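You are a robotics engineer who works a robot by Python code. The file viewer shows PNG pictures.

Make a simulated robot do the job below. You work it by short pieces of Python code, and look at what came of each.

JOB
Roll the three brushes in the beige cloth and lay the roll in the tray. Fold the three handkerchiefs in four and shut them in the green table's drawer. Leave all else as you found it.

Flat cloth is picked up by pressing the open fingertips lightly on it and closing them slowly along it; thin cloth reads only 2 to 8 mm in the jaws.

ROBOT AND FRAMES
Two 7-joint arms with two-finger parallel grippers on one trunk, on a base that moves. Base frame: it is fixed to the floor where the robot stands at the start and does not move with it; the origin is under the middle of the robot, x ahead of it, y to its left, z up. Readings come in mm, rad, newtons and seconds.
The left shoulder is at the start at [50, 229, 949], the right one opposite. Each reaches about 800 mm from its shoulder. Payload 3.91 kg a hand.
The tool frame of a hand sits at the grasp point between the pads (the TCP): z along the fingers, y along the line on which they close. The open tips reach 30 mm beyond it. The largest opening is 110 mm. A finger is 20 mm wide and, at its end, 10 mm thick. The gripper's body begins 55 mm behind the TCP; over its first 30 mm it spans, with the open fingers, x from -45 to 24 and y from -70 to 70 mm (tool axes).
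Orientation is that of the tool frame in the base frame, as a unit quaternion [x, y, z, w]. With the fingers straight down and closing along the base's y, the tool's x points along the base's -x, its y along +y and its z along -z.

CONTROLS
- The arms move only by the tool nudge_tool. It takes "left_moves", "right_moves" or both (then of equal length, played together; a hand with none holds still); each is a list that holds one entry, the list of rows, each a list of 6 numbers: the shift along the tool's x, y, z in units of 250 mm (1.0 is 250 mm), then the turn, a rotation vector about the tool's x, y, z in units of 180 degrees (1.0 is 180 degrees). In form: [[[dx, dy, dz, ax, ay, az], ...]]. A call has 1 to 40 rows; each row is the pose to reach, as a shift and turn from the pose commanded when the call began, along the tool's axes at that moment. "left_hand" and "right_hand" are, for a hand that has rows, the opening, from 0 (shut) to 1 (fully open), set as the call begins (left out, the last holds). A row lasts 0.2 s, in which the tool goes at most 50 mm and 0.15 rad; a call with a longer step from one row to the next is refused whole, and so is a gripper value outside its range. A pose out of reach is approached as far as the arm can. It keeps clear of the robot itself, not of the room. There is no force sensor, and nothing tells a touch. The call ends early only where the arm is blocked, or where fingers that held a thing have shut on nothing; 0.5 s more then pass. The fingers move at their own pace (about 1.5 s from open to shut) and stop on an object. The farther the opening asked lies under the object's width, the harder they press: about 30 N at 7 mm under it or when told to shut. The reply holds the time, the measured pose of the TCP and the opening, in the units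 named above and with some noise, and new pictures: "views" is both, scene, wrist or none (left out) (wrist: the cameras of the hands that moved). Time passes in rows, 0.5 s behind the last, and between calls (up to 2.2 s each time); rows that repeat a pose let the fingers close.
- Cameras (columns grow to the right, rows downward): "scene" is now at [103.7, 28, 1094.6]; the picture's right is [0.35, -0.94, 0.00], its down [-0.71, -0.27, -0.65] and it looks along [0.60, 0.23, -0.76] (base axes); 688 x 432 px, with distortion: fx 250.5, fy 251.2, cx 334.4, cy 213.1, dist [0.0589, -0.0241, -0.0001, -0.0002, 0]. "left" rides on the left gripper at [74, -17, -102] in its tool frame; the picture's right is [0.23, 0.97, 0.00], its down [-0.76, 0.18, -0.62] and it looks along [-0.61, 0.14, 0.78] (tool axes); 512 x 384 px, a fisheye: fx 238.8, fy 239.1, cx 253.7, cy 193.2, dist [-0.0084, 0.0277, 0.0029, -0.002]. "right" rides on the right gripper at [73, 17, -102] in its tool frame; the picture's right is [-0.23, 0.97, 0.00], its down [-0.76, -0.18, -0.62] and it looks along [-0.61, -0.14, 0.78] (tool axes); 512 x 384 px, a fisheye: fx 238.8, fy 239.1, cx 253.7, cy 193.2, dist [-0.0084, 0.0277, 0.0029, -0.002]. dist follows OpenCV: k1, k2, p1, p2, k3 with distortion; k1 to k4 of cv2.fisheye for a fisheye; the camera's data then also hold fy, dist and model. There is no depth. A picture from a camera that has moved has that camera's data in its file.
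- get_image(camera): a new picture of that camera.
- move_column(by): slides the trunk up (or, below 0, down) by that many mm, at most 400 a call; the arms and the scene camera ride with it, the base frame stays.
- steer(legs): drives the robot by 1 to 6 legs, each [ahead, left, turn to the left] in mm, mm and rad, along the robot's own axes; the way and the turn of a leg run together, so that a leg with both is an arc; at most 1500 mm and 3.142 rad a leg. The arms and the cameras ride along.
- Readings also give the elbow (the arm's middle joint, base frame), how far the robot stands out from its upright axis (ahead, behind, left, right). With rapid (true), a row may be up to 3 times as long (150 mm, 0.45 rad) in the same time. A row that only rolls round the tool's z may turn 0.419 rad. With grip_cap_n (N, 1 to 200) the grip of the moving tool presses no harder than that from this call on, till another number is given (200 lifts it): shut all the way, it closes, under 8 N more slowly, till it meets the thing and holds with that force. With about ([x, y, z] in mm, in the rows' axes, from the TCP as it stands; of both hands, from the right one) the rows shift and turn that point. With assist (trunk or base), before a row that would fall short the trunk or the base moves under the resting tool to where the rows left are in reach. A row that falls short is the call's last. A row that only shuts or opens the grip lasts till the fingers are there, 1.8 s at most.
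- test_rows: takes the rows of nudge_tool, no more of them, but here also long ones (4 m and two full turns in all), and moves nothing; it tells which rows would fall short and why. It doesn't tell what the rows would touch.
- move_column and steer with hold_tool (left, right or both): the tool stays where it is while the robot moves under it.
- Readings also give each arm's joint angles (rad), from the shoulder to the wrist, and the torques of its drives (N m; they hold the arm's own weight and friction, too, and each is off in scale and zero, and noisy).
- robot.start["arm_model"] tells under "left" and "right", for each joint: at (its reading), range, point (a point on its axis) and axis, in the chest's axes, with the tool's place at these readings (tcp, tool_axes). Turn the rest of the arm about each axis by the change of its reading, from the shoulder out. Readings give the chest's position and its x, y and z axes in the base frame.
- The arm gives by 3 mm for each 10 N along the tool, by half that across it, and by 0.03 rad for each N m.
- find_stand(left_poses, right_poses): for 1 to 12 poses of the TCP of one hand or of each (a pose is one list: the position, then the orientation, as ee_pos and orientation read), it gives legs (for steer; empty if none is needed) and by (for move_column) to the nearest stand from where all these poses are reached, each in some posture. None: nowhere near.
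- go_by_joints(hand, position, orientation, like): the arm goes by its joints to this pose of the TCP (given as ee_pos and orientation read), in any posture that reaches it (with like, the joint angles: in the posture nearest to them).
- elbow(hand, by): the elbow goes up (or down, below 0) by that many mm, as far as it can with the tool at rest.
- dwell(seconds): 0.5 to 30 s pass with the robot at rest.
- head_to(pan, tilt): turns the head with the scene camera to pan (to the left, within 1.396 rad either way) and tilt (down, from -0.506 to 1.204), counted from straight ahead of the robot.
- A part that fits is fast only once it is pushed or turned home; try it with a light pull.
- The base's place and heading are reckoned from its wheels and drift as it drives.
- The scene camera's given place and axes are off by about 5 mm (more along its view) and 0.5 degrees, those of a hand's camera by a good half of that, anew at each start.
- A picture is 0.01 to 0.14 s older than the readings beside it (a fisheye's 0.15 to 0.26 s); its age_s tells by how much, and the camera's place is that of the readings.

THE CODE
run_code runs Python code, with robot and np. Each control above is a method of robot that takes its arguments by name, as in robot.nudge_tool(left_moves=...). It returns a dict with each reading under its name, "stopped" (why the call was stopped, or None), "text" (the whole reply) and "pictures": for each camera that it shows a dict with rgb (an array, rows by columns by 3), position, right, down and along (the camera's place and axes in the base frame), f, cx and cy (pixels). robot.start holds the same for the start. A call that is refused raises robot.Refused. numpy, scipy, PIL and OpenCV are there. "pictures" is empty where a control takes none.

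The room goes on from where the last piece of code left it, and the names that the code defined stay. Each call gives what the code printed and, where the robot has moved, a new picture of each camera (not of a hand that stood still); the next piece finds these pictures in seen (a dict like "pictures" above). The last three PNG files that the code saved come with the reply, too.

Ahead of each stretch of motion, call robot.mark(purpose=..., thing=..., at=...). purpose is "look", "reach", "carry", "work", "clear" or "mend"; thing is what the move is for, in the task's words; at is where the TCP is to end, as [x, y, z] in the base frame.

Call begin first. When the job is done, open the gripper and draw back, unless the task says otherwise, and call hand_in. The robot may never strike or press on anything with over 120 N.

Request:
begin()

```text
The code runs in /workdir/runs/start0.
t: 0.0
left_ee_pos: [376.2, 296.3, 864.5]
left_orientation: [0.0, 1.0, -0.001, 0.001]
left_opening: 109.9
left_joint angles: [-0.468, 2.143, 0.6, 2.056, 2.047, -1.388, 0.74]
left_joint torques: [8.41, 5.46, 5.05, -2.65, 0.07, 0.02, 0.0]
left_elbow: [144.9, 483.1, 1098.8]
right_ee_pos: [412.9, -72.2, 892.9]
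right_orientation: [0.003, 1.0, 0.0, 0.003]
right_opening: 109.9
right_joint angles: [1.873, 0.48, -1.508, 1.773, -1.269, 1.712, -1.813]
right_joint torques: [9.58, 0.13, 9.1, -2.14, 0.1, 0.1, -0.17]
right_elbow: [320.9, -355.0, 1034.2]
trunk travel left (down, up): [-169.0, 334.0]
robot x, y, heading: [0.3, 1.1, -0.003]
stands out: [460.0, 300.0, 560.0, 410.0]
chest position: [0.0, -0.0, 948.6]
chest axes: [[1.0, 0.0, 0.0], [0.0, 1.0, 0.0], [0.0, 0.0, 1.0]]
head pan, tilt: [0.36, 0.869]
at 0 s; pictures: scene, right, left
```

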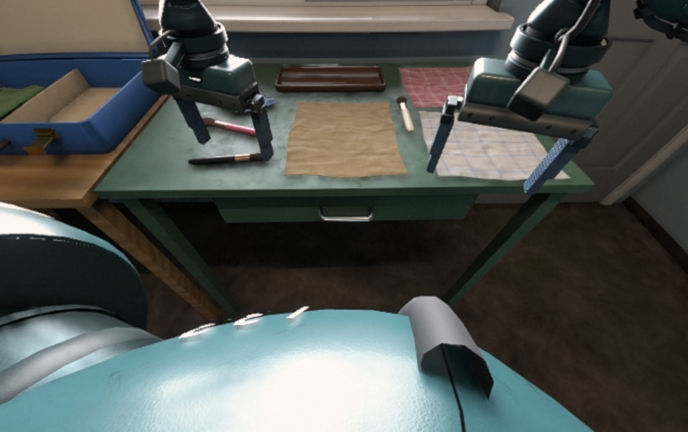

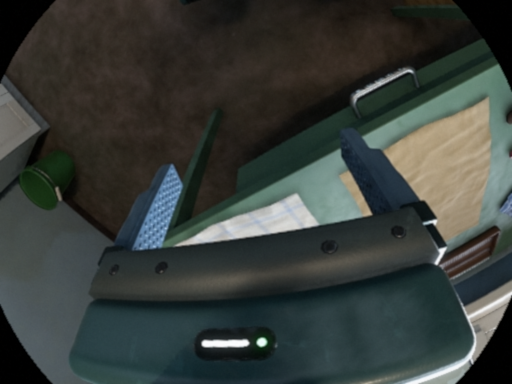

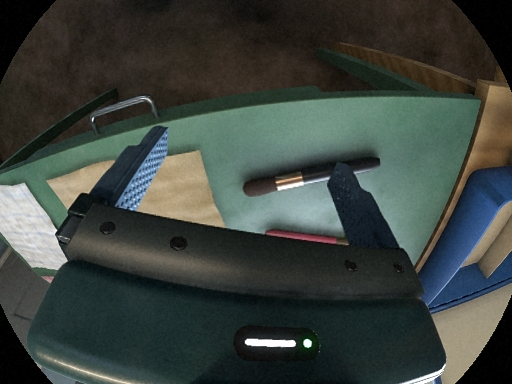

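```python
import numpy as np, cv2, json
from PIL import Image
s=robot.start
print(s.keys())
for k,v in s.items():
    if k not in('pictures','text'): print(k,v)
for k,p in s['pictures'].items():
    print(k,{a:b for a,b in p.items() if a!='rgb'})
im=s['pictures']['scene']['rgb']
Image.fromarray(im).resize((688*2,432*2),Image.LANCZOS).save('a.png')
Image.fromarray(im[40:240,80:620]).resize((540*3,600),Image.LANCZOS).save('b.png')
print([m for m in dir(robot) if not m.startswith('_')])
```

```text
dict_keys(['stopped', 'text', 't', 'left_ee_pos', 'left_orientation', 'left_opening', 'left_joint angles', 'left_joint torques', 'left_elbow', 'right_ee_pos', 'right_orientation', 'right_opening', 'right_joint angles', 'right_joint torques', 'right_elbow', 'trunk travel left (down, up)', 'robot x, y, heading', 'stands out', 'chest position', 'chest axes', 'head pan, tilt', 'pictures', 'arm_model'])
stopped None
t 0.0
left_ee_pos [376.2, 296.3, 864.5]
left_orientation [0.0, 1.0, -0.001, 0.001]
left_opening 109.9
left_joint angles [-0.468, 2.143, 0.6, 2.056, 2.047, -1.388, 0.74]
left_joint torques [8.41, 5.46, 5.05, -2.65, 0.07, 0.02, 0.0]
left_elbow [144.9, 483.1, 1098.8]
right_ee_pos [412.9, -72.2, 892.9]
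right_orientation [0.003, 1.0, 0.0, 0.003]
right_opening 109.9
right_joint angles [1.873, 0.48, -1.508, 1.773, -1.269, 1.712, -1.813]
right_joint torques [9.58, 0.13, 9.1, -2.14, 0.1, 0.1, -0.17]
right_elbow [320.9, -355.0, 1034.2]
trunk travel left (down, up) [-169.0, 334.0]
robot x, y, heading [0.3, 1.1, -0.003]
stands out [460.0, 300.0, 560.0, 410.0]
chest position [0.0, -0.0, 948.6]
chest axes [[1.0, 0.0, 0.0], [0.0, 1.0, 0.0], [0.0, 0.0, 1.0]]
head pan, tilt [0.36, 0.869]
arm_model {'left': {'at': [-0.46845, 2.14326, 0.60022, 2.0567, 2.04762, -1.38684, 0.73915], 'range': [[-1.15192, 2.96706], [-0.40143, 2.56563], [-2.56563, 2.56563], [0.03491, 2.51327], [-2.86234, 2.86234], [-2.00713, 2.00713], [-3.00197, 3.00197]], 'point': [[50.0, 164.6, 0.0], [50.0, 229.0, 0.0], [72.7, 307.2, 45.0], [144.8, 483.5, 150.9], [227.8, 431.8, 142.6], [376.0, 296.5, 105.7], [376.0, 296.4, 50.7]], 'axis': [[0.0, -1.0, 0.0], [0.8923, 0.0, -0.4514], [-0.2445, -0.8406, -0.4833], [0.1909, 0.447, -0.8739], [-0.7264, 0.6631, 0.1805], [-0.6742, -0.7386, 0.0001], [-0.0017, 0.0017, 1.0]], 'slides': [False, False, False, False, False, False, False], 'tcp': [376.3, 296.2, -84.3], 'tool_axes': [[-1.0, 0.0006, -0.0017], [0.0006, 1.0, -0.0017], [0.0017, -0.0017, -1.0]]}, 'right': {'at': [1.87344, 0.48031, -1.50709, 1.77273, -1.26885, 1.71147, -1.81392], 'range': [[-1.15192, 2.96706], [-0.40143, 2.56563], [-2.56563, 2.56563], [0.03491, 2.51327], [-2.86234, 2.86234], [-2.00713, 2.00713], [-3.00197, 3.00197]], 'point': [[50.0, -164.6, 0.0], [50.0, -229.0, 0.0], [128.7, -272.0, 24.6], [320.9, -354.5, 85.9], [362.4, -267.9, 105.4], [412.0, -72.1, 134.2], [412.2, -72.1, 79.2]], 'axis': [[0.0, -1.0, 0.0], [0.298, 0.0, -0.9546], [0.8466, -0.462, 0.2643], [-0.3255, -0.0565, 0.9439], [0.2427, 0.9598, 0.1411], [-0.9693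, 0.2458, -0.0044], [0.0045, -0.0002, -1.0]], 'slides': [False, False, False, False, False, False, False], 'tcp': [412.8, -72.1, -55.8], 'tool_axes': [[-1.0, 0.0052, -0.0045], [0.0052, 1.0, -0.0002], [0.0045, -0.0002, -1.0]]}}
scene {'position': array([ 103.7,   28. , 1094.6]), 'right': array([ 0.3517, -0.9361,  0.    ]), 'down': array([-0.7149, -0.2686, -0.6456]), 'along': array([ 0.6044,  0.2271, -0.7637]), 'f': 250.5, 'cx': 334.4, 'cy': 213.1, 'fy': 251.2, 'dist': array([ 0.0589, -0.0241, -0.0001, -0.0002,  0.    ]), 'model': 'radial', 'age_s': 0.02}
right {'position': array([338.9, -54.3, 994.5]), 'right': array([2.322e-01, 9.727e-01, 4.000e-04]), 'down': array([ 0.7583, -0.1812,  0.6263]), 'along': array([ 0.6092, -0.1452, -0.7796]), 'f': 238.8, 'cx': 253.7, 'cy': 193.2, 'fy': 239.1, 'dist': array([-0.0084,  0.0277,  0.0029, -0.002 ]), 'model': 'fisheye', 'age_s': 0.232}
left {'position': array([302.9, 279.1, 966.2]), 'right': array([-0.2269,  0.9739, -0.0023]), 'down': array([0.7609, 0.1788, 0.6236]), 'along': array([ 0.6077,  0.1398, -0.7817]), 'f': 238.8, 'cx': 253.7, 'cy': 193.2, 'fy': 239.1, 'dist': array([-0.0084,  0.0277,  0.0029, -0.002 ]), 'model': 'fisheye', 'age_s': 0.155}
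['Refused', 'start']
at 0 s; pictures: a.png, b.png
```

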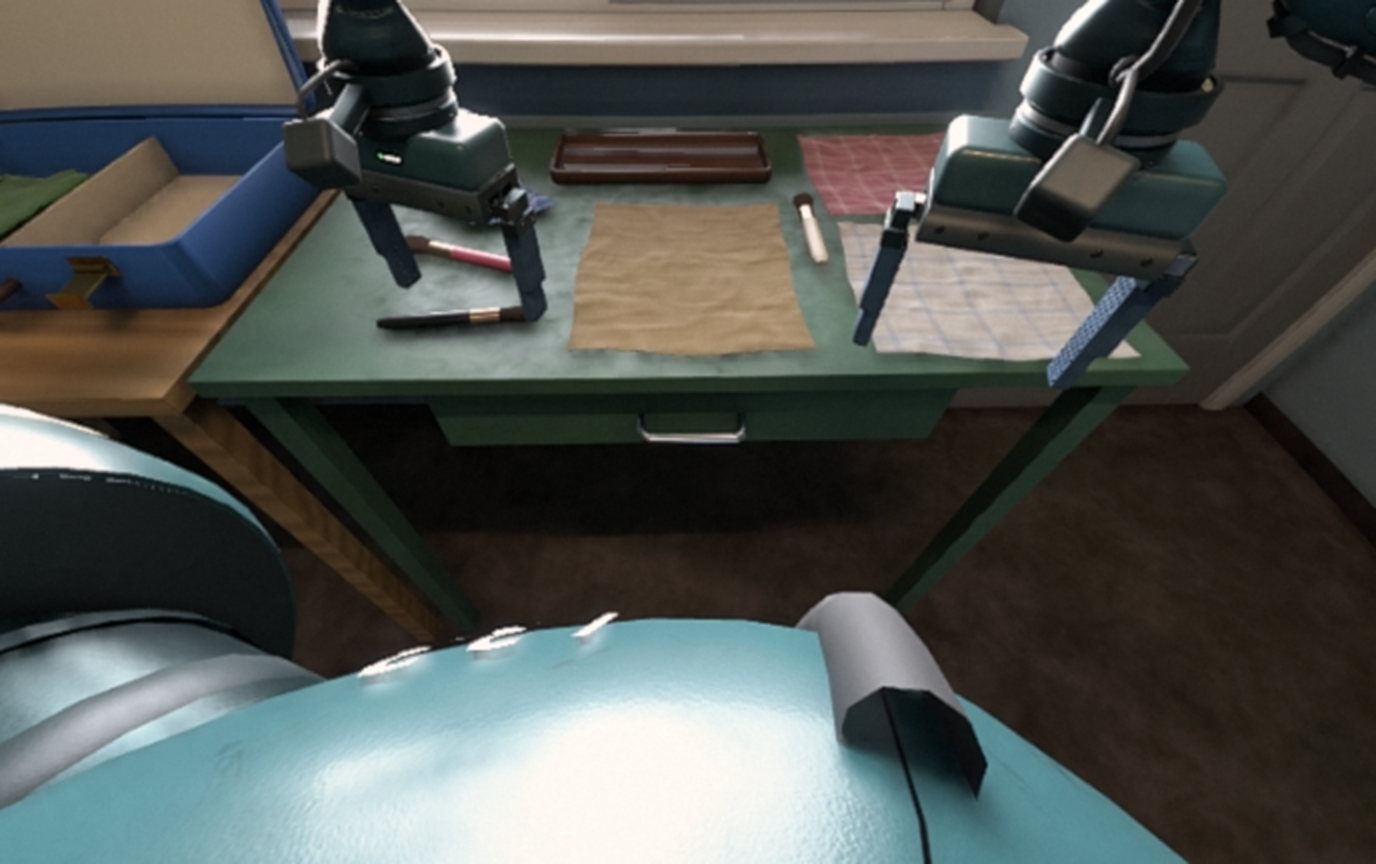

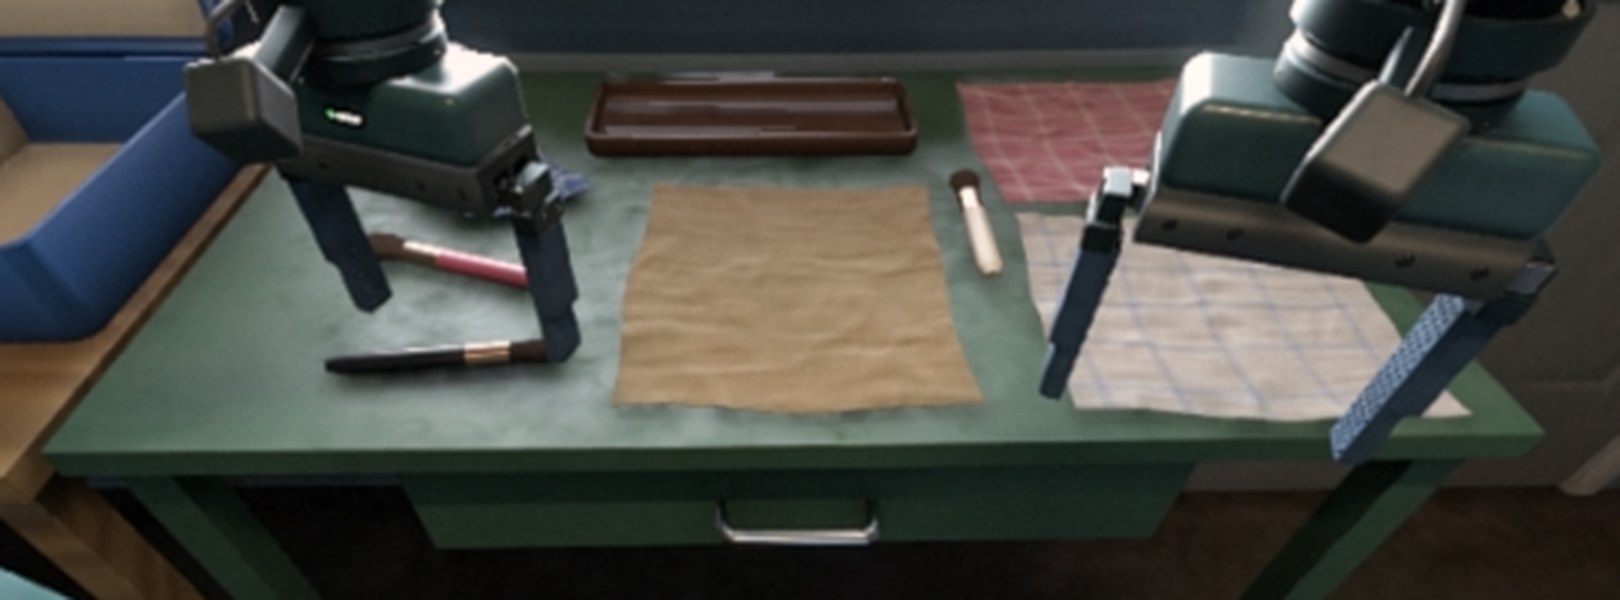

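```python
from scipy.spatial.transform import Rotation as Rot
np.set_printoptions(precision=3,suppress=True,linewidth=150)
def Kof(p): return np.array([[p['f'],0,p['cx']],[0,p['fy'],p['cy']],[0,0,1.]])
def Rof(p):
    M=np.array([p['right'],p['down'],p['along']],float).T
    u,_,vt=np.linalg.svd(M); return u@vt
def ray(p,uv):
    uv=np.array(uv,float).reshape(-1,1,2)
    if p['model']=='fisheye':
        x=(uv[:,0,0]-p['cx'])/p['f']; y=(uv[:,0,1]-p['cy'])/p['fy']
        rd=np.hypot(x,y); th=rd.copy(); k=p['dist']
        for _ in range(20):
            f=th*(1+k[0]*th**2+k[1]*th**4+k[2]*th**6+k[3]*th**8)-rd
            df=1+3*k[0]*th**2+5*k[1]*th**4+7*k[2]*th**6+9*k[3]*th**8
            th-=f/df
        d=np.stack([np.sin(th)*x/np.maximum(rd,1e-9),np.sin(th)*y/np.maximum(rd,1e-9),np.cos(th)],1)
    else:
        n=cv2.undistortPointsIter(uv,Kof(p),np.array(p['dist'],float),None,None,(3,50,1e-9))[:,0]
        d=np.c_[n,np.ones(len(n))]; d/=np.linalg.norm(d,axis=1)[:,None]
    return d@Rof(p).T
def onz(p,uv,z):
    d=ray(p,uv); o=np.array(p['position'],float)
    r=o+d*((z-o[2])/d[:,2])[:,None]
    return r[0] if np.ndim(uv)==1 else r
def proj(p,X):
    X1=np.array(X,float).reshape(-1,3)
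    c=(X1-np.array(p['position']))@Rof(p)
    if p['model']=='fisheye':
        r=np.hypot(c[:,0],c[:,1]); th=np.arctan2(r,c[:,2]); k=p['dist']
        rd=th*(1+k[0]*th**2+k[1]*th**4+k[2]*th**6+k[3]*th**8)
        rd=np.where(th>1.6,100,rd)
        uv=np.c_[p['cx']+p['f']*rd*c[:,0]/np.maximum(r,1e-9),p['cy']+p['fy']*rd*c[:,1]/np.maximum(r,1e-9)]
    else:
        x=c[:,0]/c[:,2]; y=c[:,1]/c[:,2]; r2=x*x+y*y; k=p['dist']
        g=1+k[0]*r2+k[1]*r2**2+k[4]*r2**3
        xd=x*g+2*k[2]*x*y+k[3]*(r2+2*x*x); yd=y*g+k[2]*(r2+2*y*y)+2*k[3]*x*y
        uv=np.c_[p['cx']+p['f']*xd,p['cy']+p['fy']*yd]
        uv[(c[:,2]<=0)|(r2>3.5)]=-1e4
    return uv[0] if np.ndim(X)==1 else uv
def tri(obs):
    A=np.zeros((3,3)); b=np.zeros(3); L=[]
    for p,uv in obs:
        d=ray(p,uv)[0]; o=np.array(p['position'],float); P=np.eye(3)-np.outer(d,d); A+=P; b+=P@o; L.append((P,o))
    X=np.linalg.solve(A,b)
    return X,[round(float(np.linalg.norm(P@(X-o))),1) for P,o in L]
def crop(p,box,sc,name,grid=20,gamma=1.0):
    im=p['rgb'] if isinstance(p,dict) else p
    x0,y0,x1,y1=box
    c=im[y0:y1,x0:x1]
    if gamma!=1: c=(255*(c/255.)**gamma).astype(np.uint8)
    c=cv2.resize(c,None,fx=sc,fy=sc,interpolation=cv2.INTER_CUBIC)
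    if grid:
        for x in range((x0//grid+1)*grid,x1,grid):
            X=int((x-x0+.5)*sc); cv2.line(c,(X,0),(X,8),(255,255,0),1); cv2.putText(c,str(x),(X-12,20),0,.38,(255,255,0),1)
            for y in range((y0//grid+1)*grid,y1,grid):
                cv2.circle(c,(X,int((y-y0+.5)*sc)),1,(255,255,0),-1)
        for y in range((y0//grid+1)*grid,y1,grid):
            Y=int((y-y0+.5)*sc); cv2.line(c,(0,Y),(8,Y),(255,255,0),1); cv2.putText(c,str(y),(10,Y+4),0,.38,(255,255,0),1)
    Image.fromarray(c).save(name)
P0=s['pictures']
crop(P0['left'],(0,60,512,300),3,'a.png')
crop(P0['right'],(150,30,512,300),4,'b.png')
S,Lc,Rc=P0['scene'],P0['left'],P0['right']
print(tri([(S,(95,191)),(Lc,(477,97))]))
print(tri([(S,(188.5,161.5)),(Lc,(381,162))]))
print(tri([(S,(284.5,174)),(Lc,(201,150)),(Rc,(489,97))]))
print(tri([(S,(408,174.3)),(Lc,(47,180)),(Rc,(340,175))]))
```

```text
(array([266.305, 547.978, 754.971]), [8.3, 8.3])
(array([377.698, 429.899, 779.913]), [3.9, 3.9])
(array([432.612, 254.453, 753.673]), [5.8, 6.7, 6.1])
(array([520.004,  19.254, 753.333]), [6.5, 5.4, 5.8])
at 0 s; pictures: a.png, b.png
```

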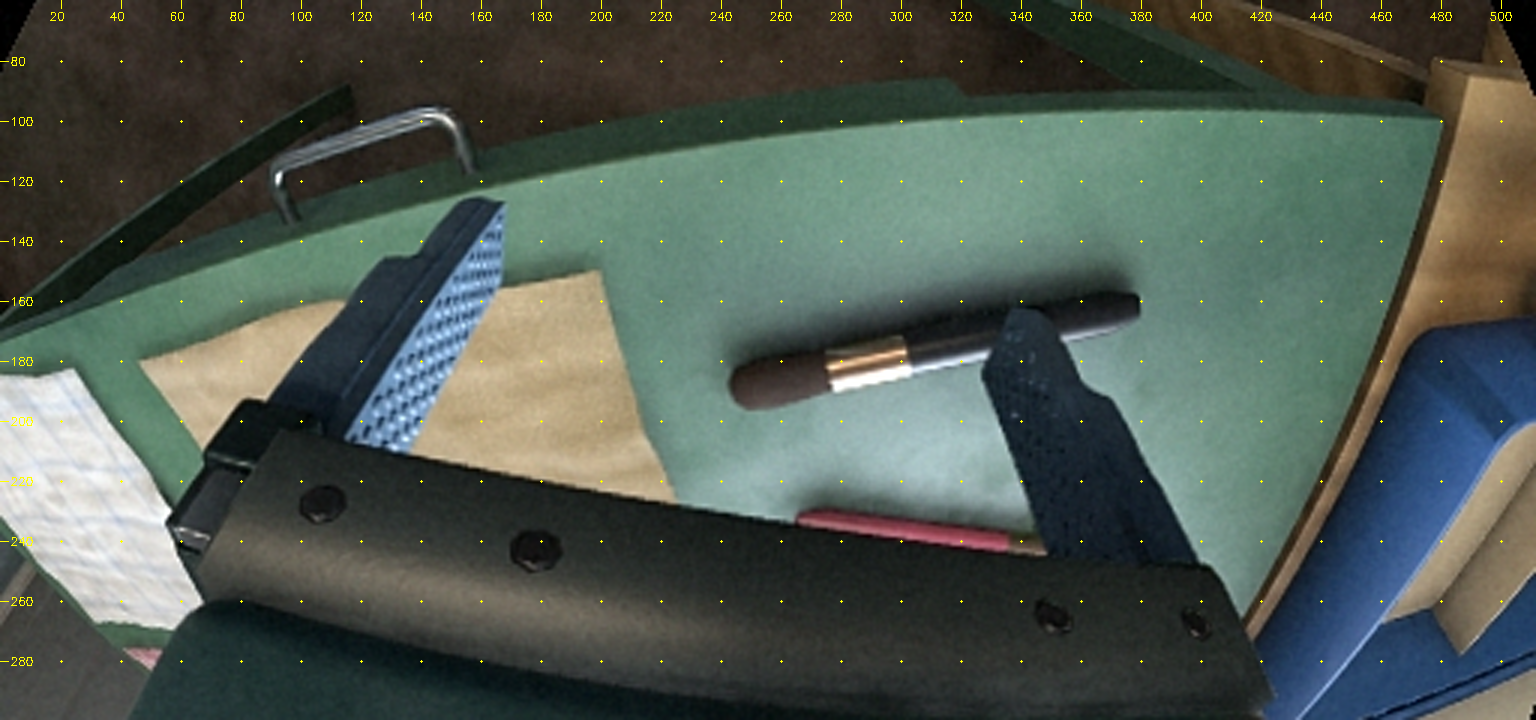

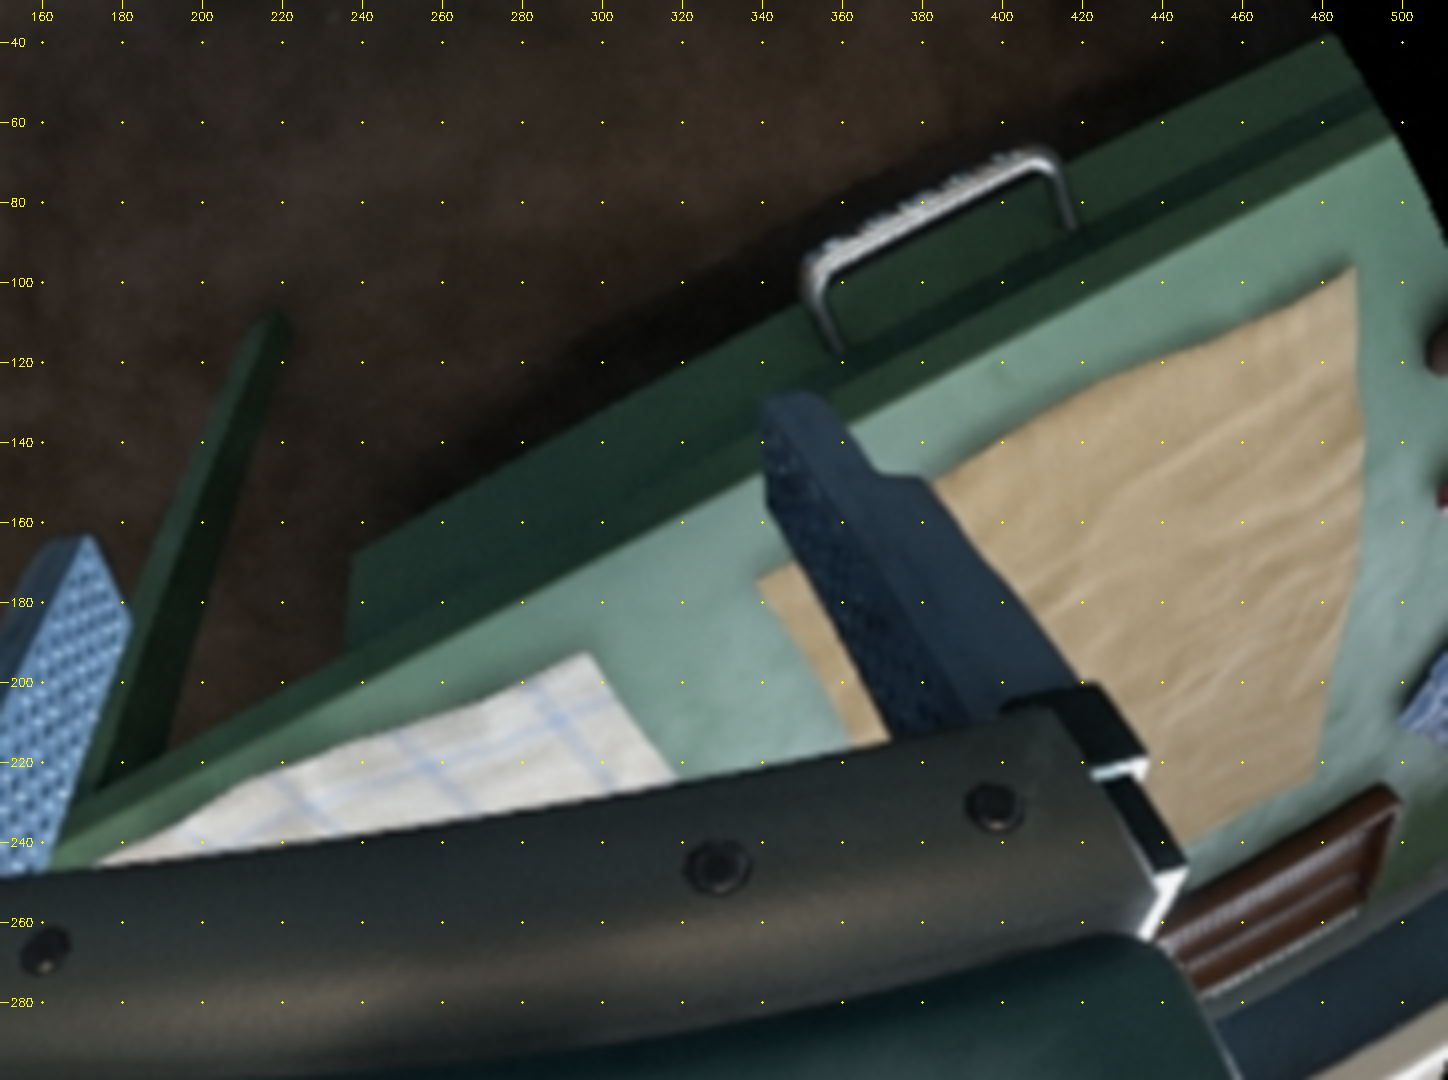

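```python
ZT=753.
pts={'FL':(95,191),'FR':(594,184),'cl_nl':(284.5,174),'cl_nr':(408,174.3),'cl_fl':(298,101.5),'cl_fr':(388.5,102),'w_nl':(438,175),'w_nr':(570,177.5),'w_fl':(419,111),'r_fl':(398.5,67.5),'r_nl':(414,107)}
for k,v in pts.items(): print(k,onz(S,v,ZT))
a=onz(S,pts['FL'],ZT); b=onz(S,pts['FR'],ZT)
d=a-b; print(np.linalg.norm(d), np.arctan2(-d[0],d[1]))
TH=np.arctan2(-d[0],d[1]); TO=(a+b)/2; TO[2]=0
def T2B(q):
    q=np.array(q,float); return q@Rot.from_euler('z',TH).as_matrix().T+TO
def B2T(q):
    q=np.array(q,float); return (q-TO)@Rot.from_euler('z',TH).as_matrix()
def ortho(p,z,ur=(-150,600),vr=(-600,600),sc=1.2,name=None,grid=50,gamma=1.0,marks=None):
    # picture up = table +u (away), picture left = table +v
    U=np.arange(ur[1],ur[0],-1/sc); V=np.arange(vr[1],vr[0],-1/sc)
    VV,UU=np.meshgrid(V,U)
    X=T2B(np.c_[UU.ravel(),VV.ravel(),np.full(UU.size,z)])
    uv=proj(p,X).reshape(UU.shape+(2,)).astype(np.float32)
    im=cv2.remap(p['rgb'],uv[...,0],uv[...,1],cv2.INTER_CUBIC)
    if gamma!=1: im=(255*(im/255.)**gamma).astype(np.uint8)
    if grid:
        for u in range(int(np.ceil(ur[0]/grid))*grid,int(ur[1]),grid):
            y=int(round((ur[1]-u)*sc)); cv2.putText(im,str(u),(2,y+4),0,.4,(255,255,0),1)
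            for v in range(int(np.ceil(vr[0]/grid))*grid,int(vr[1]),grid):
                x=int(round((vr[1]-v)*sc)); cv2.drawMarker(im,(x,y),(255,255,0),cv2.MARKER_CROSS,4,1)
        for v in range(int(np.ceil(vr[0]/grid))*grid,int(vr[1]),grid):
            x=int(round((vr[1]-v)*sc)); cv2.putText(im,str(v),(x-14,12),0,.4,(255,255,0),1)
    for m in (marks or []):
        cv2.drawMarker(im,(int(round((vr[1]-m[1])*sc)),int(round((ur[1]-m[0])*sc))),(255,0,255),cv2.MARKER_TILTED_CROSS,9,1)
    if name: Image.fromarray(im).save(name)
    return im
ortho(S,ZT,ur=(-150,700),name='a.png'); ortho(Lc,ZT,ur=(-150,700),name='b.png'); ortho(Rc,ZT,ur=(-150,700),name='c.png')
print(TO,TH,B2T([0,0,0]))
```

```text
FL [267.531 565.69  753.   ]
FR [ 615.867 -308.311  753.   ]
cl_nl [435.959 261.97  753.   ]
cl_nr [523.571  25.377 753.   ]
cl_fl [721.073 369.094 753.   ]
cl_fr [806.919 130.601 753.   ]
w_nl [542.093 -31.371 753.   ]
w_nr [ 621.309 -270.09   753.   ]
w_fl [785.606  43.51  753.   ]
r_fl [1050.644  152.662  753.   ]
r_nl [802.535  59.46  753.   ]
940.8590960069863 0.3792580963773015
[441.699 128.69    0.   ] 0.3792580963773015 [-457.957   43.986    0.   ]
at 0 s; pictures: a.png, b.png, c.png
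```

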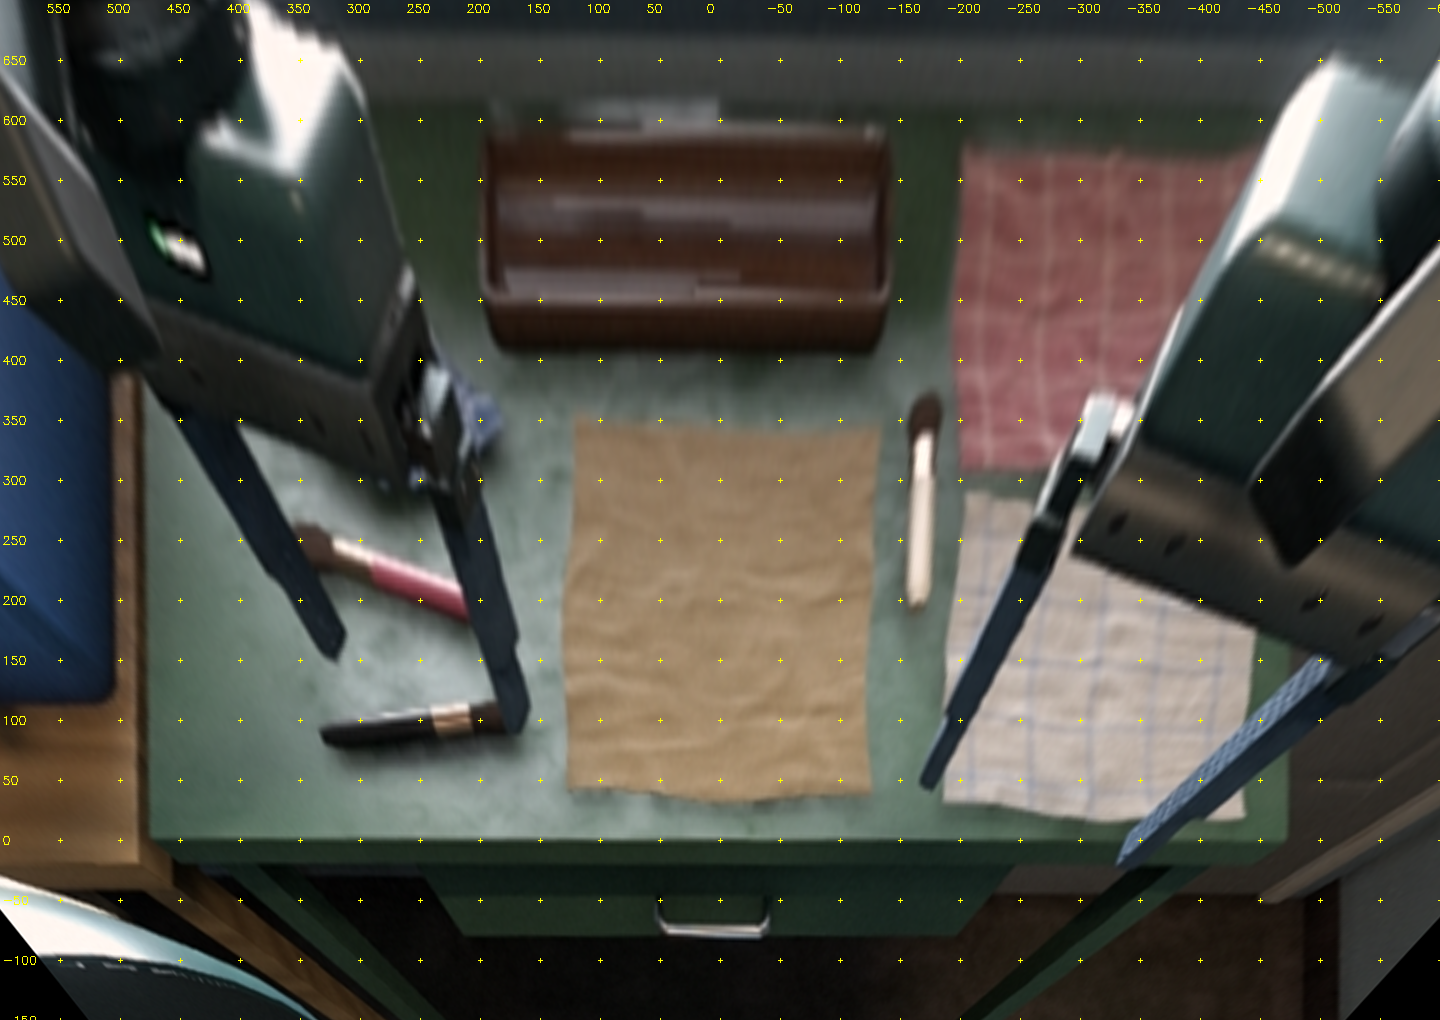

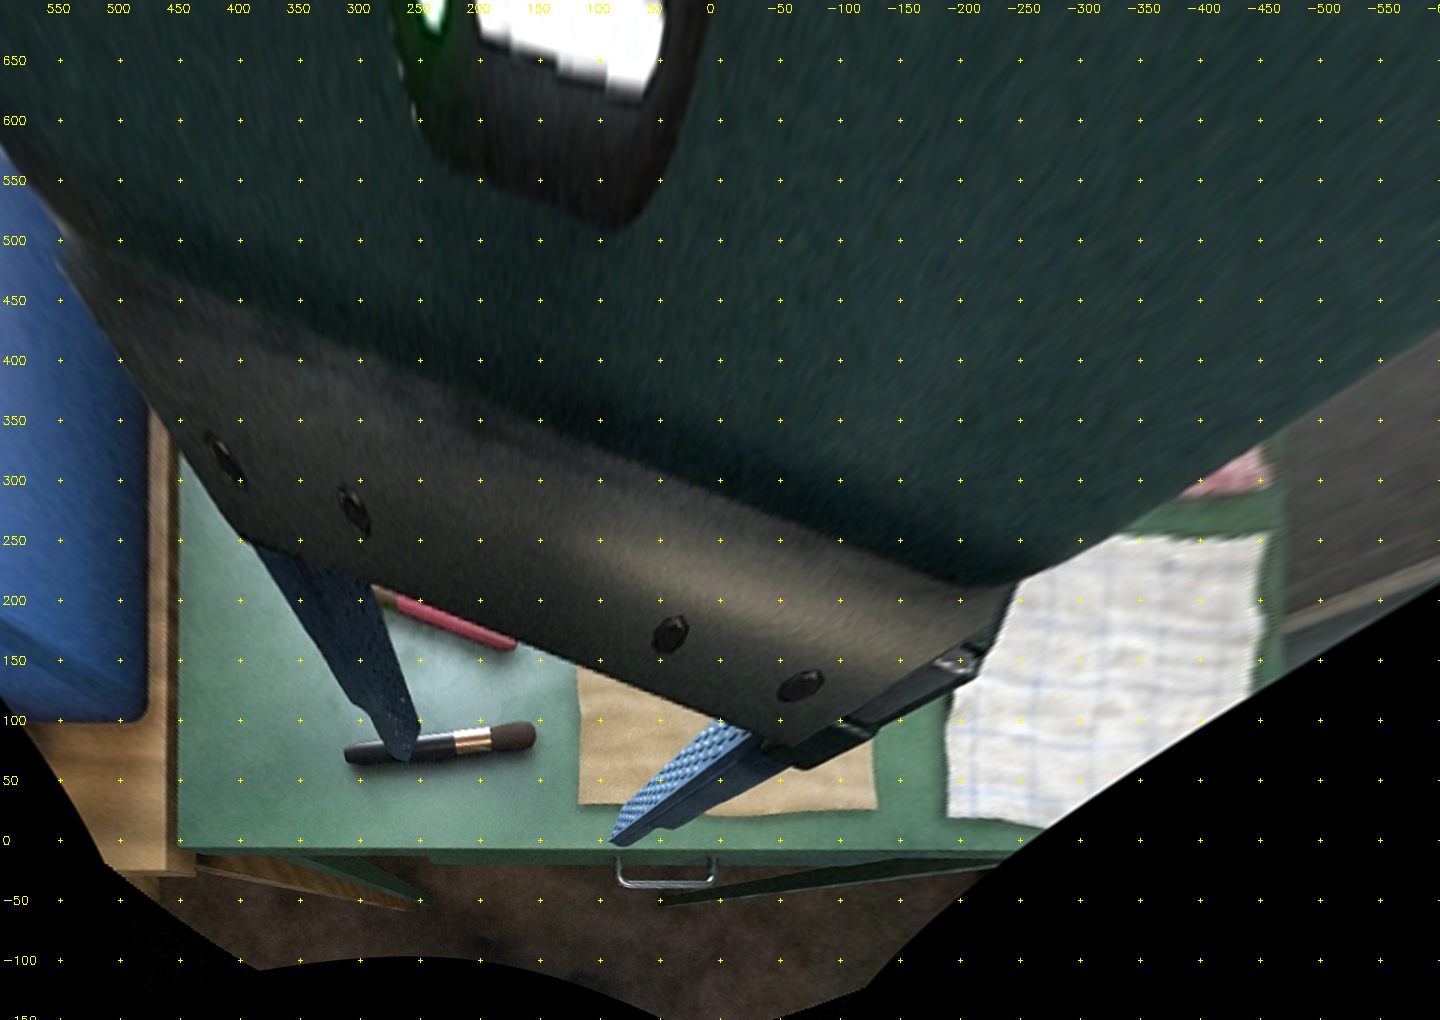

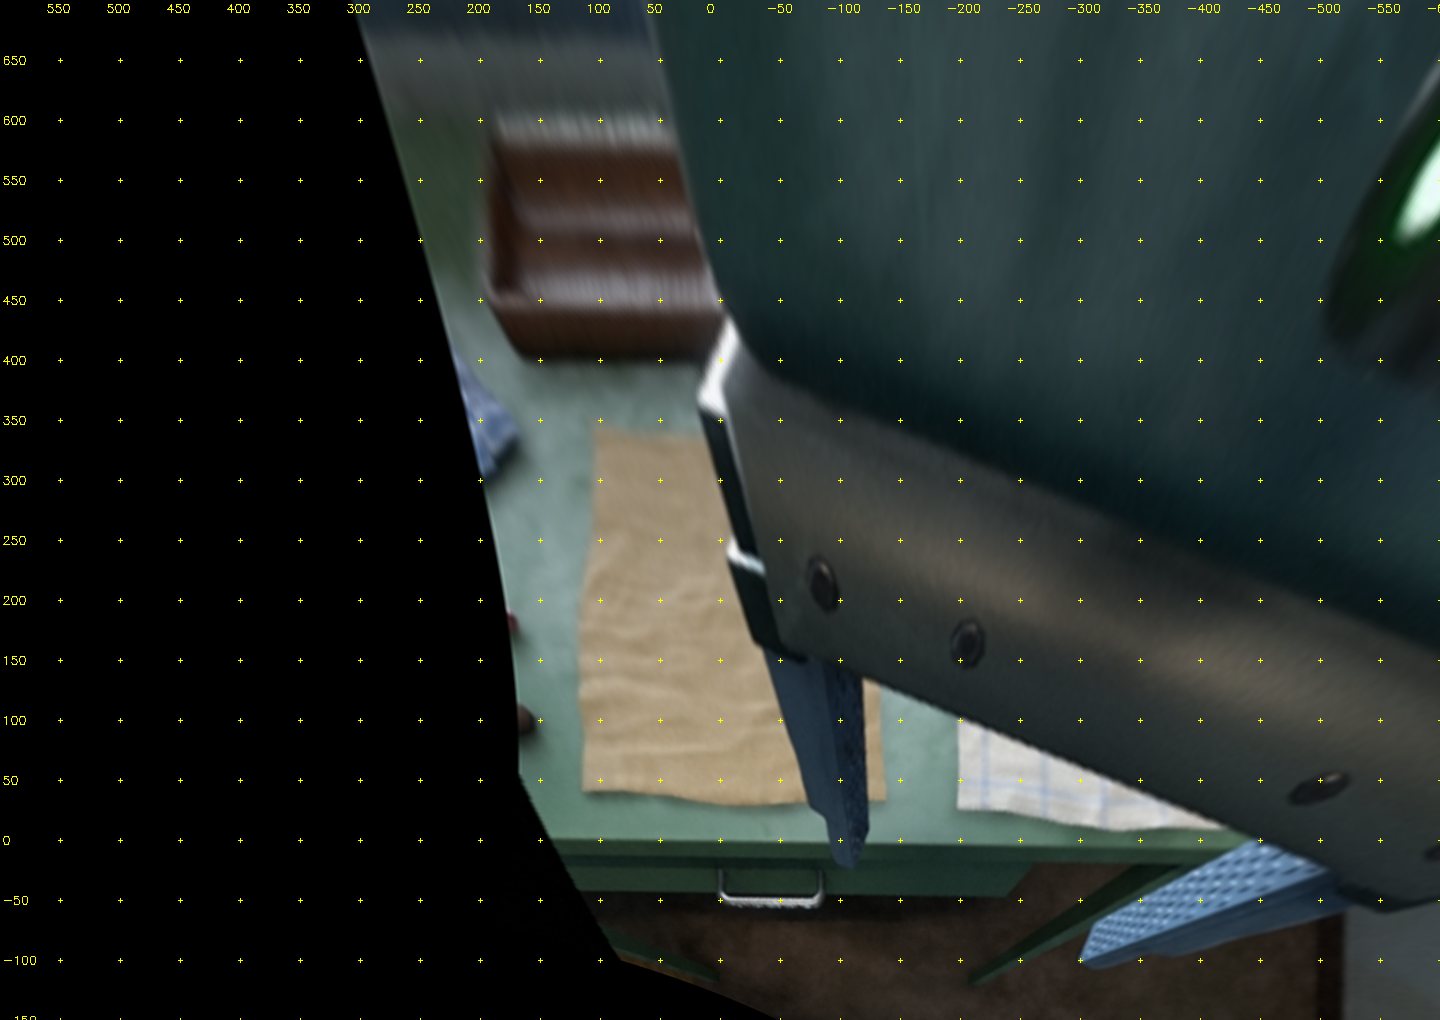

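```python
crop(Rc,(0,0,512,120),3,'a.png',gamma=0.5); crop(Lc,(0,0,512,120),3,'b.png',gamma=0.5)
for uv in [(185,3),(210,0),(250,0),(300,0)]:
    print(uv,[onz(Rc,uv,z) for z in (0,200,400,700)])
AM=s['arm_model']
def fk(h,q,full=False):
    m=AM[h]; R=np.eye(3); t=np.zeros(3); P=[];A=[]
    for i in range(7):
        a=np.array(m['axis'][i]); a/=np.linalg.norm(a); p=np.array(m['point'][i])
        P.append(R@p+t); A.append(R@a)
        Ri=Rot.from_rotvec(a*(q[i]-m['at'][i])).as_matrix()
        t=R@(p-Ri@p)+t; R=R@Ri
    x=R@np.array(m['tcp'])+t; Rt=R@np.array(m['tool_axes']).T
    return (x,Rt,np.array(P),np.array(A)) if full else (x,Rt)
print(fk('left',s['left_joint angles']))
print(tri([(S,(320,213)),(Lc,(149,97)),(Rc,(412,69))]),tri([(S,(372,214)),(Lc,(92,116)),(Rc,(353,97))]))
print(B2T(tri([(Lc,(149,98)),(Rc,(412,69))])[0]),B2T(tri([(Lc,(92,116)),(Rc,(353,97))])[0]))
```

```text
(185, 3) [array([ 150.115, -278.572,    0.   ]), array([ 188.081, -233.47 ,  200.   ]), array([ 226.047, -188.367,  400.   ]), array([ 282.995, -120.713,  700.   ])]
(210, 0) [array([ 171.246, -183.111,    0.   ]), array([ 204.963, -157.206,  200.   ]), array([ 238.679, -131.302,  400.   ]), array([289.253, -92.445, 700.   ])]
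(250, 0) [array([213.152, -38.149,   0.   ]), array([238.441, -41.397, 200.   ]), array([263.73 , -44.645, 400.   ]), array([301.663, -49.517, 700.   ])]
(300, 0) [array([249.106, 146.921,   0.   ]), array([267.164, 106.455, 200.   ]), array([285.222,  65.988, 400.   ]), array([312.309,   5.287, 700.   ])]
(array([376.41 , 296.602, -84.128]), array([[-1.   , -0.001,  0.002],
       [-0.001,  1.   , -0.001],
       [-0.002, -0.001, -1.   ]]))
(array([410.273, 167.442, 684.522]), [11.4, 8.6, 9.7]) (array([448.805,  68.52 , 679.606]), [9.0, 7.4, 6.1])
[-15.567  42.482 675.26 ] [-17.184 -62.261 670.957]
at 0 s; pictures: a.png, b.png
```

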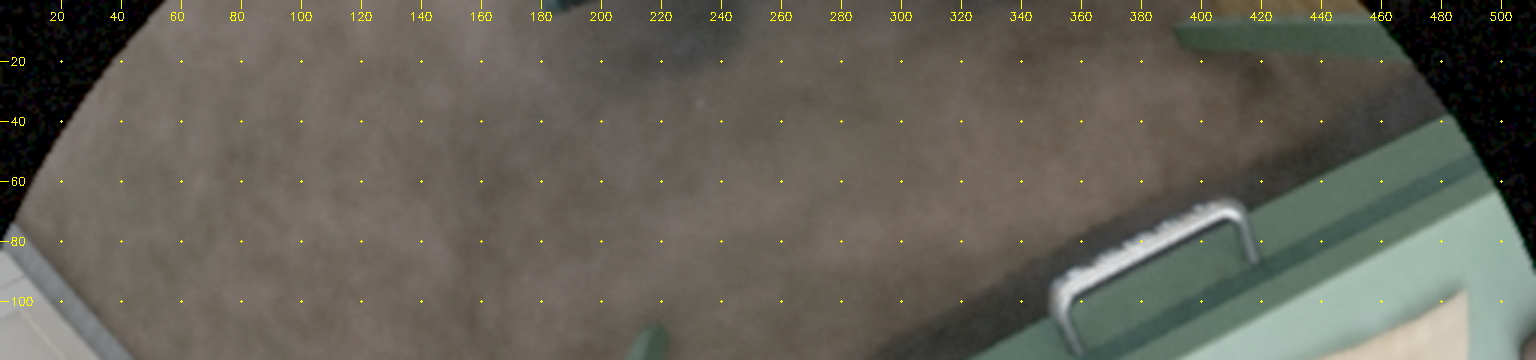

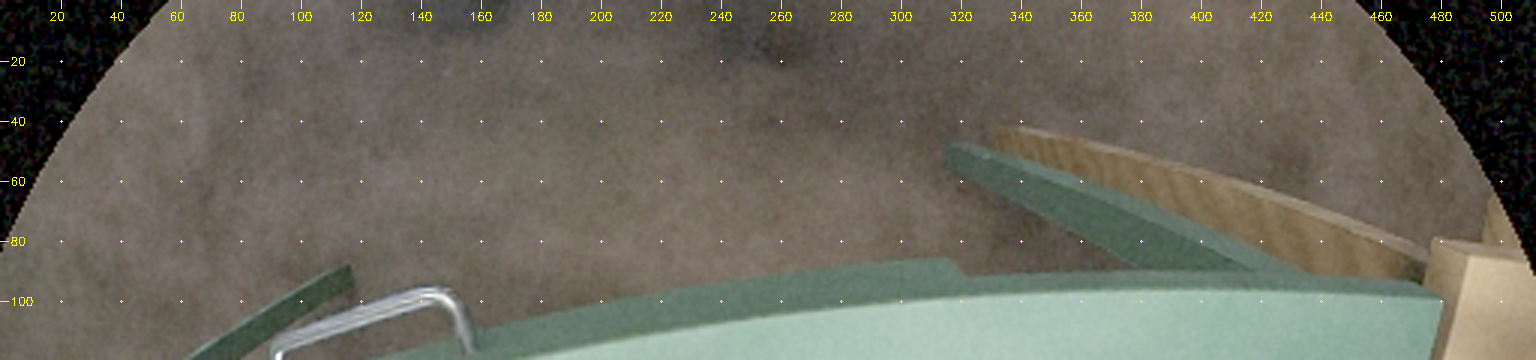

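```python
def brief(r):
    print({k:r[k] for k in ('t','stopped','left_ee_pos','left_opening','right_ee_pos','right_opening','robot x, y, heading','chest position') if k in r})
robot.mark(purpose="reach",thing="the brushes on the green table",at=[450,450,1035])
r=robot.move_column(by=170); brief(r)
r=robot.steer(legs=[[212,0,0.378]]); brief(r)
r=robot.head_to(pan=0.0,tilt=0.87); print(r['text'])
P1=r['pictures']['scene']
ortho(P1,ZT,ur=(-100,700),name='a.png')
```

```text
{'t': 2.7, 'stopped': None, 'left_ee_pos': [376.2, 296.1, 1033.6], 'left_opening': 109.9, 'right_ee_pos': [412.9, -72.2, 1062.1], 'right_opening': 109.9, 'robot x, y, heading': [0.3, 1.1, -0.003], 'chest position': [0.0, 0.1, 1118.5]}
{'t': 4.6, 'stopped': None, 'left_ee_pos': [443.6, 454.7, 1033.9], 'left_opening': 109.9, 'right_ee_pos': [614.4, 126.8, 1062.6], 'right_opening': 109.9, 'robot x, y, heading': [202.4, 40.6, 0.377], 'chest position': [204.4, 39.9, 1118.1]}
t: 5.9
left_ee_pos: [443.8, 454.8, 1034.1]
left_orientation: [-0.189, 0.982, -0.001, 0.001]
left_opening: 109.9
left_joint angles: [-0.466, 2.145, 0.599, 2.056, 2.049, -1.386, 0.738]
left_joint torques: [8.36, 5.38, 5.21, -2.62, 0.07, 0.02, -0.03]
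left_elbow: [159.0, 541.9, 1270.0]
right_ee_pos: [614.8, 126.8, 1062.8]
right_orientation: [-0.187, 0.982, 0.001, 0.003]
right_opening: 109.9
right_joint angles: [1.873, 0.48, -1.504, 1.772, -1.269, 1.714, -1.813]
right_joint torques: [9.52, -0.07, 9.08, -2.13, 0.1, 0.1, -0.13]
right_elbow: [635.1, -170.0, 1203.9]
trunk travel left (down, up): [-338.0, 165.0]
robot x, y, heading: [202.9, 40.7, 0.379]
stands out: [460.0, 300.0, 560.0, 410.0]
chest position: [204.7, 39.9, 1118.2]
chest axes: [[0.9281, 0.3722, 0.0], [-0.3722, 0.9281, 0.0], [0.0, 0.0, 1.0]]
head pan, tilt: [0.002, 0.869]
at 6 s; pictures: scene, right, left, a.png
```

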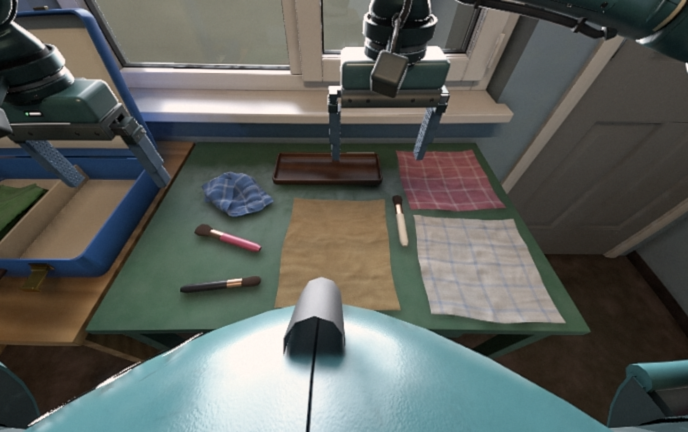

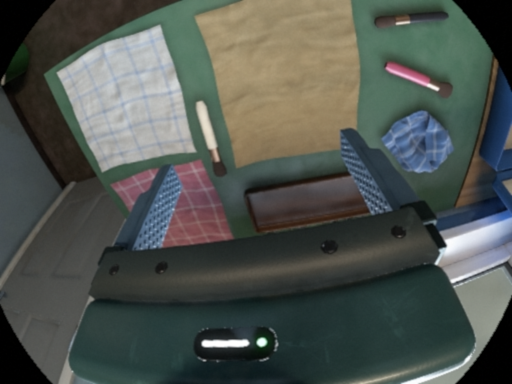

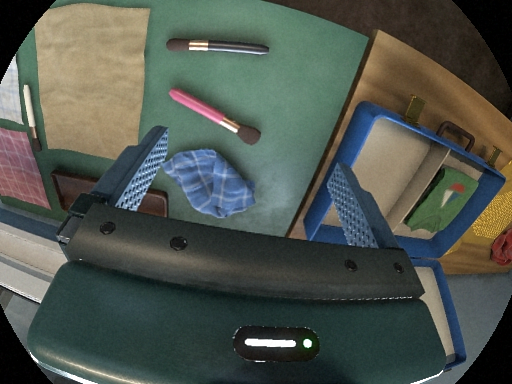

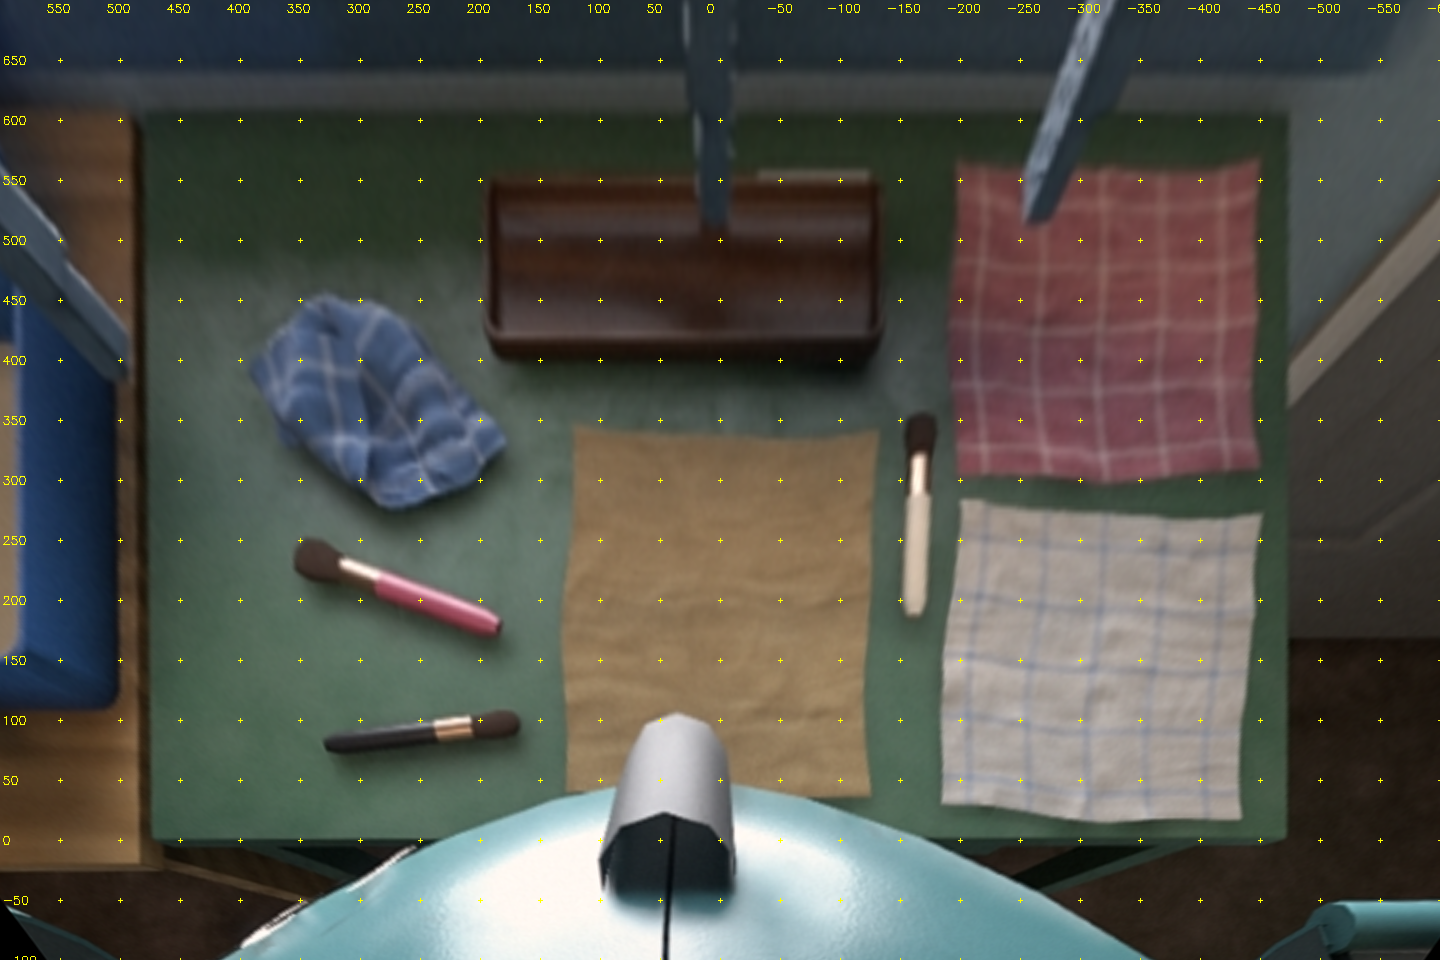

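```python
P1=dict(seen)
def avg_img(cam,n=6):
    ps=[robot.get_image(camera=cam)['pictures'][cam] for _ in range(n)]
    p=dict(ps[-1]); p['rgb']=np.mean([q['rgb'] for q in ps],0).round().astype(np.uint8)
    for k in ('position','right','down','along'): p[k]=np.mean([q[k] for q in ps],0)
    return p
P1={c:avg_img(c) for c in ('scene','left','right')}
ortho(P1['left'],ZT,ur=(-50,650),vr=(-500,550),sc=1.4,name='a.png'); ortho(P1['right'],ZT,ur=(-50,650),vr=(-500,550),sc=1.4,name='b.png')
crop(P1['left'],(140,20,300,230),5,'c.png')
```

```text
at 6 s; pictures: a.png, b.png, c.png
```

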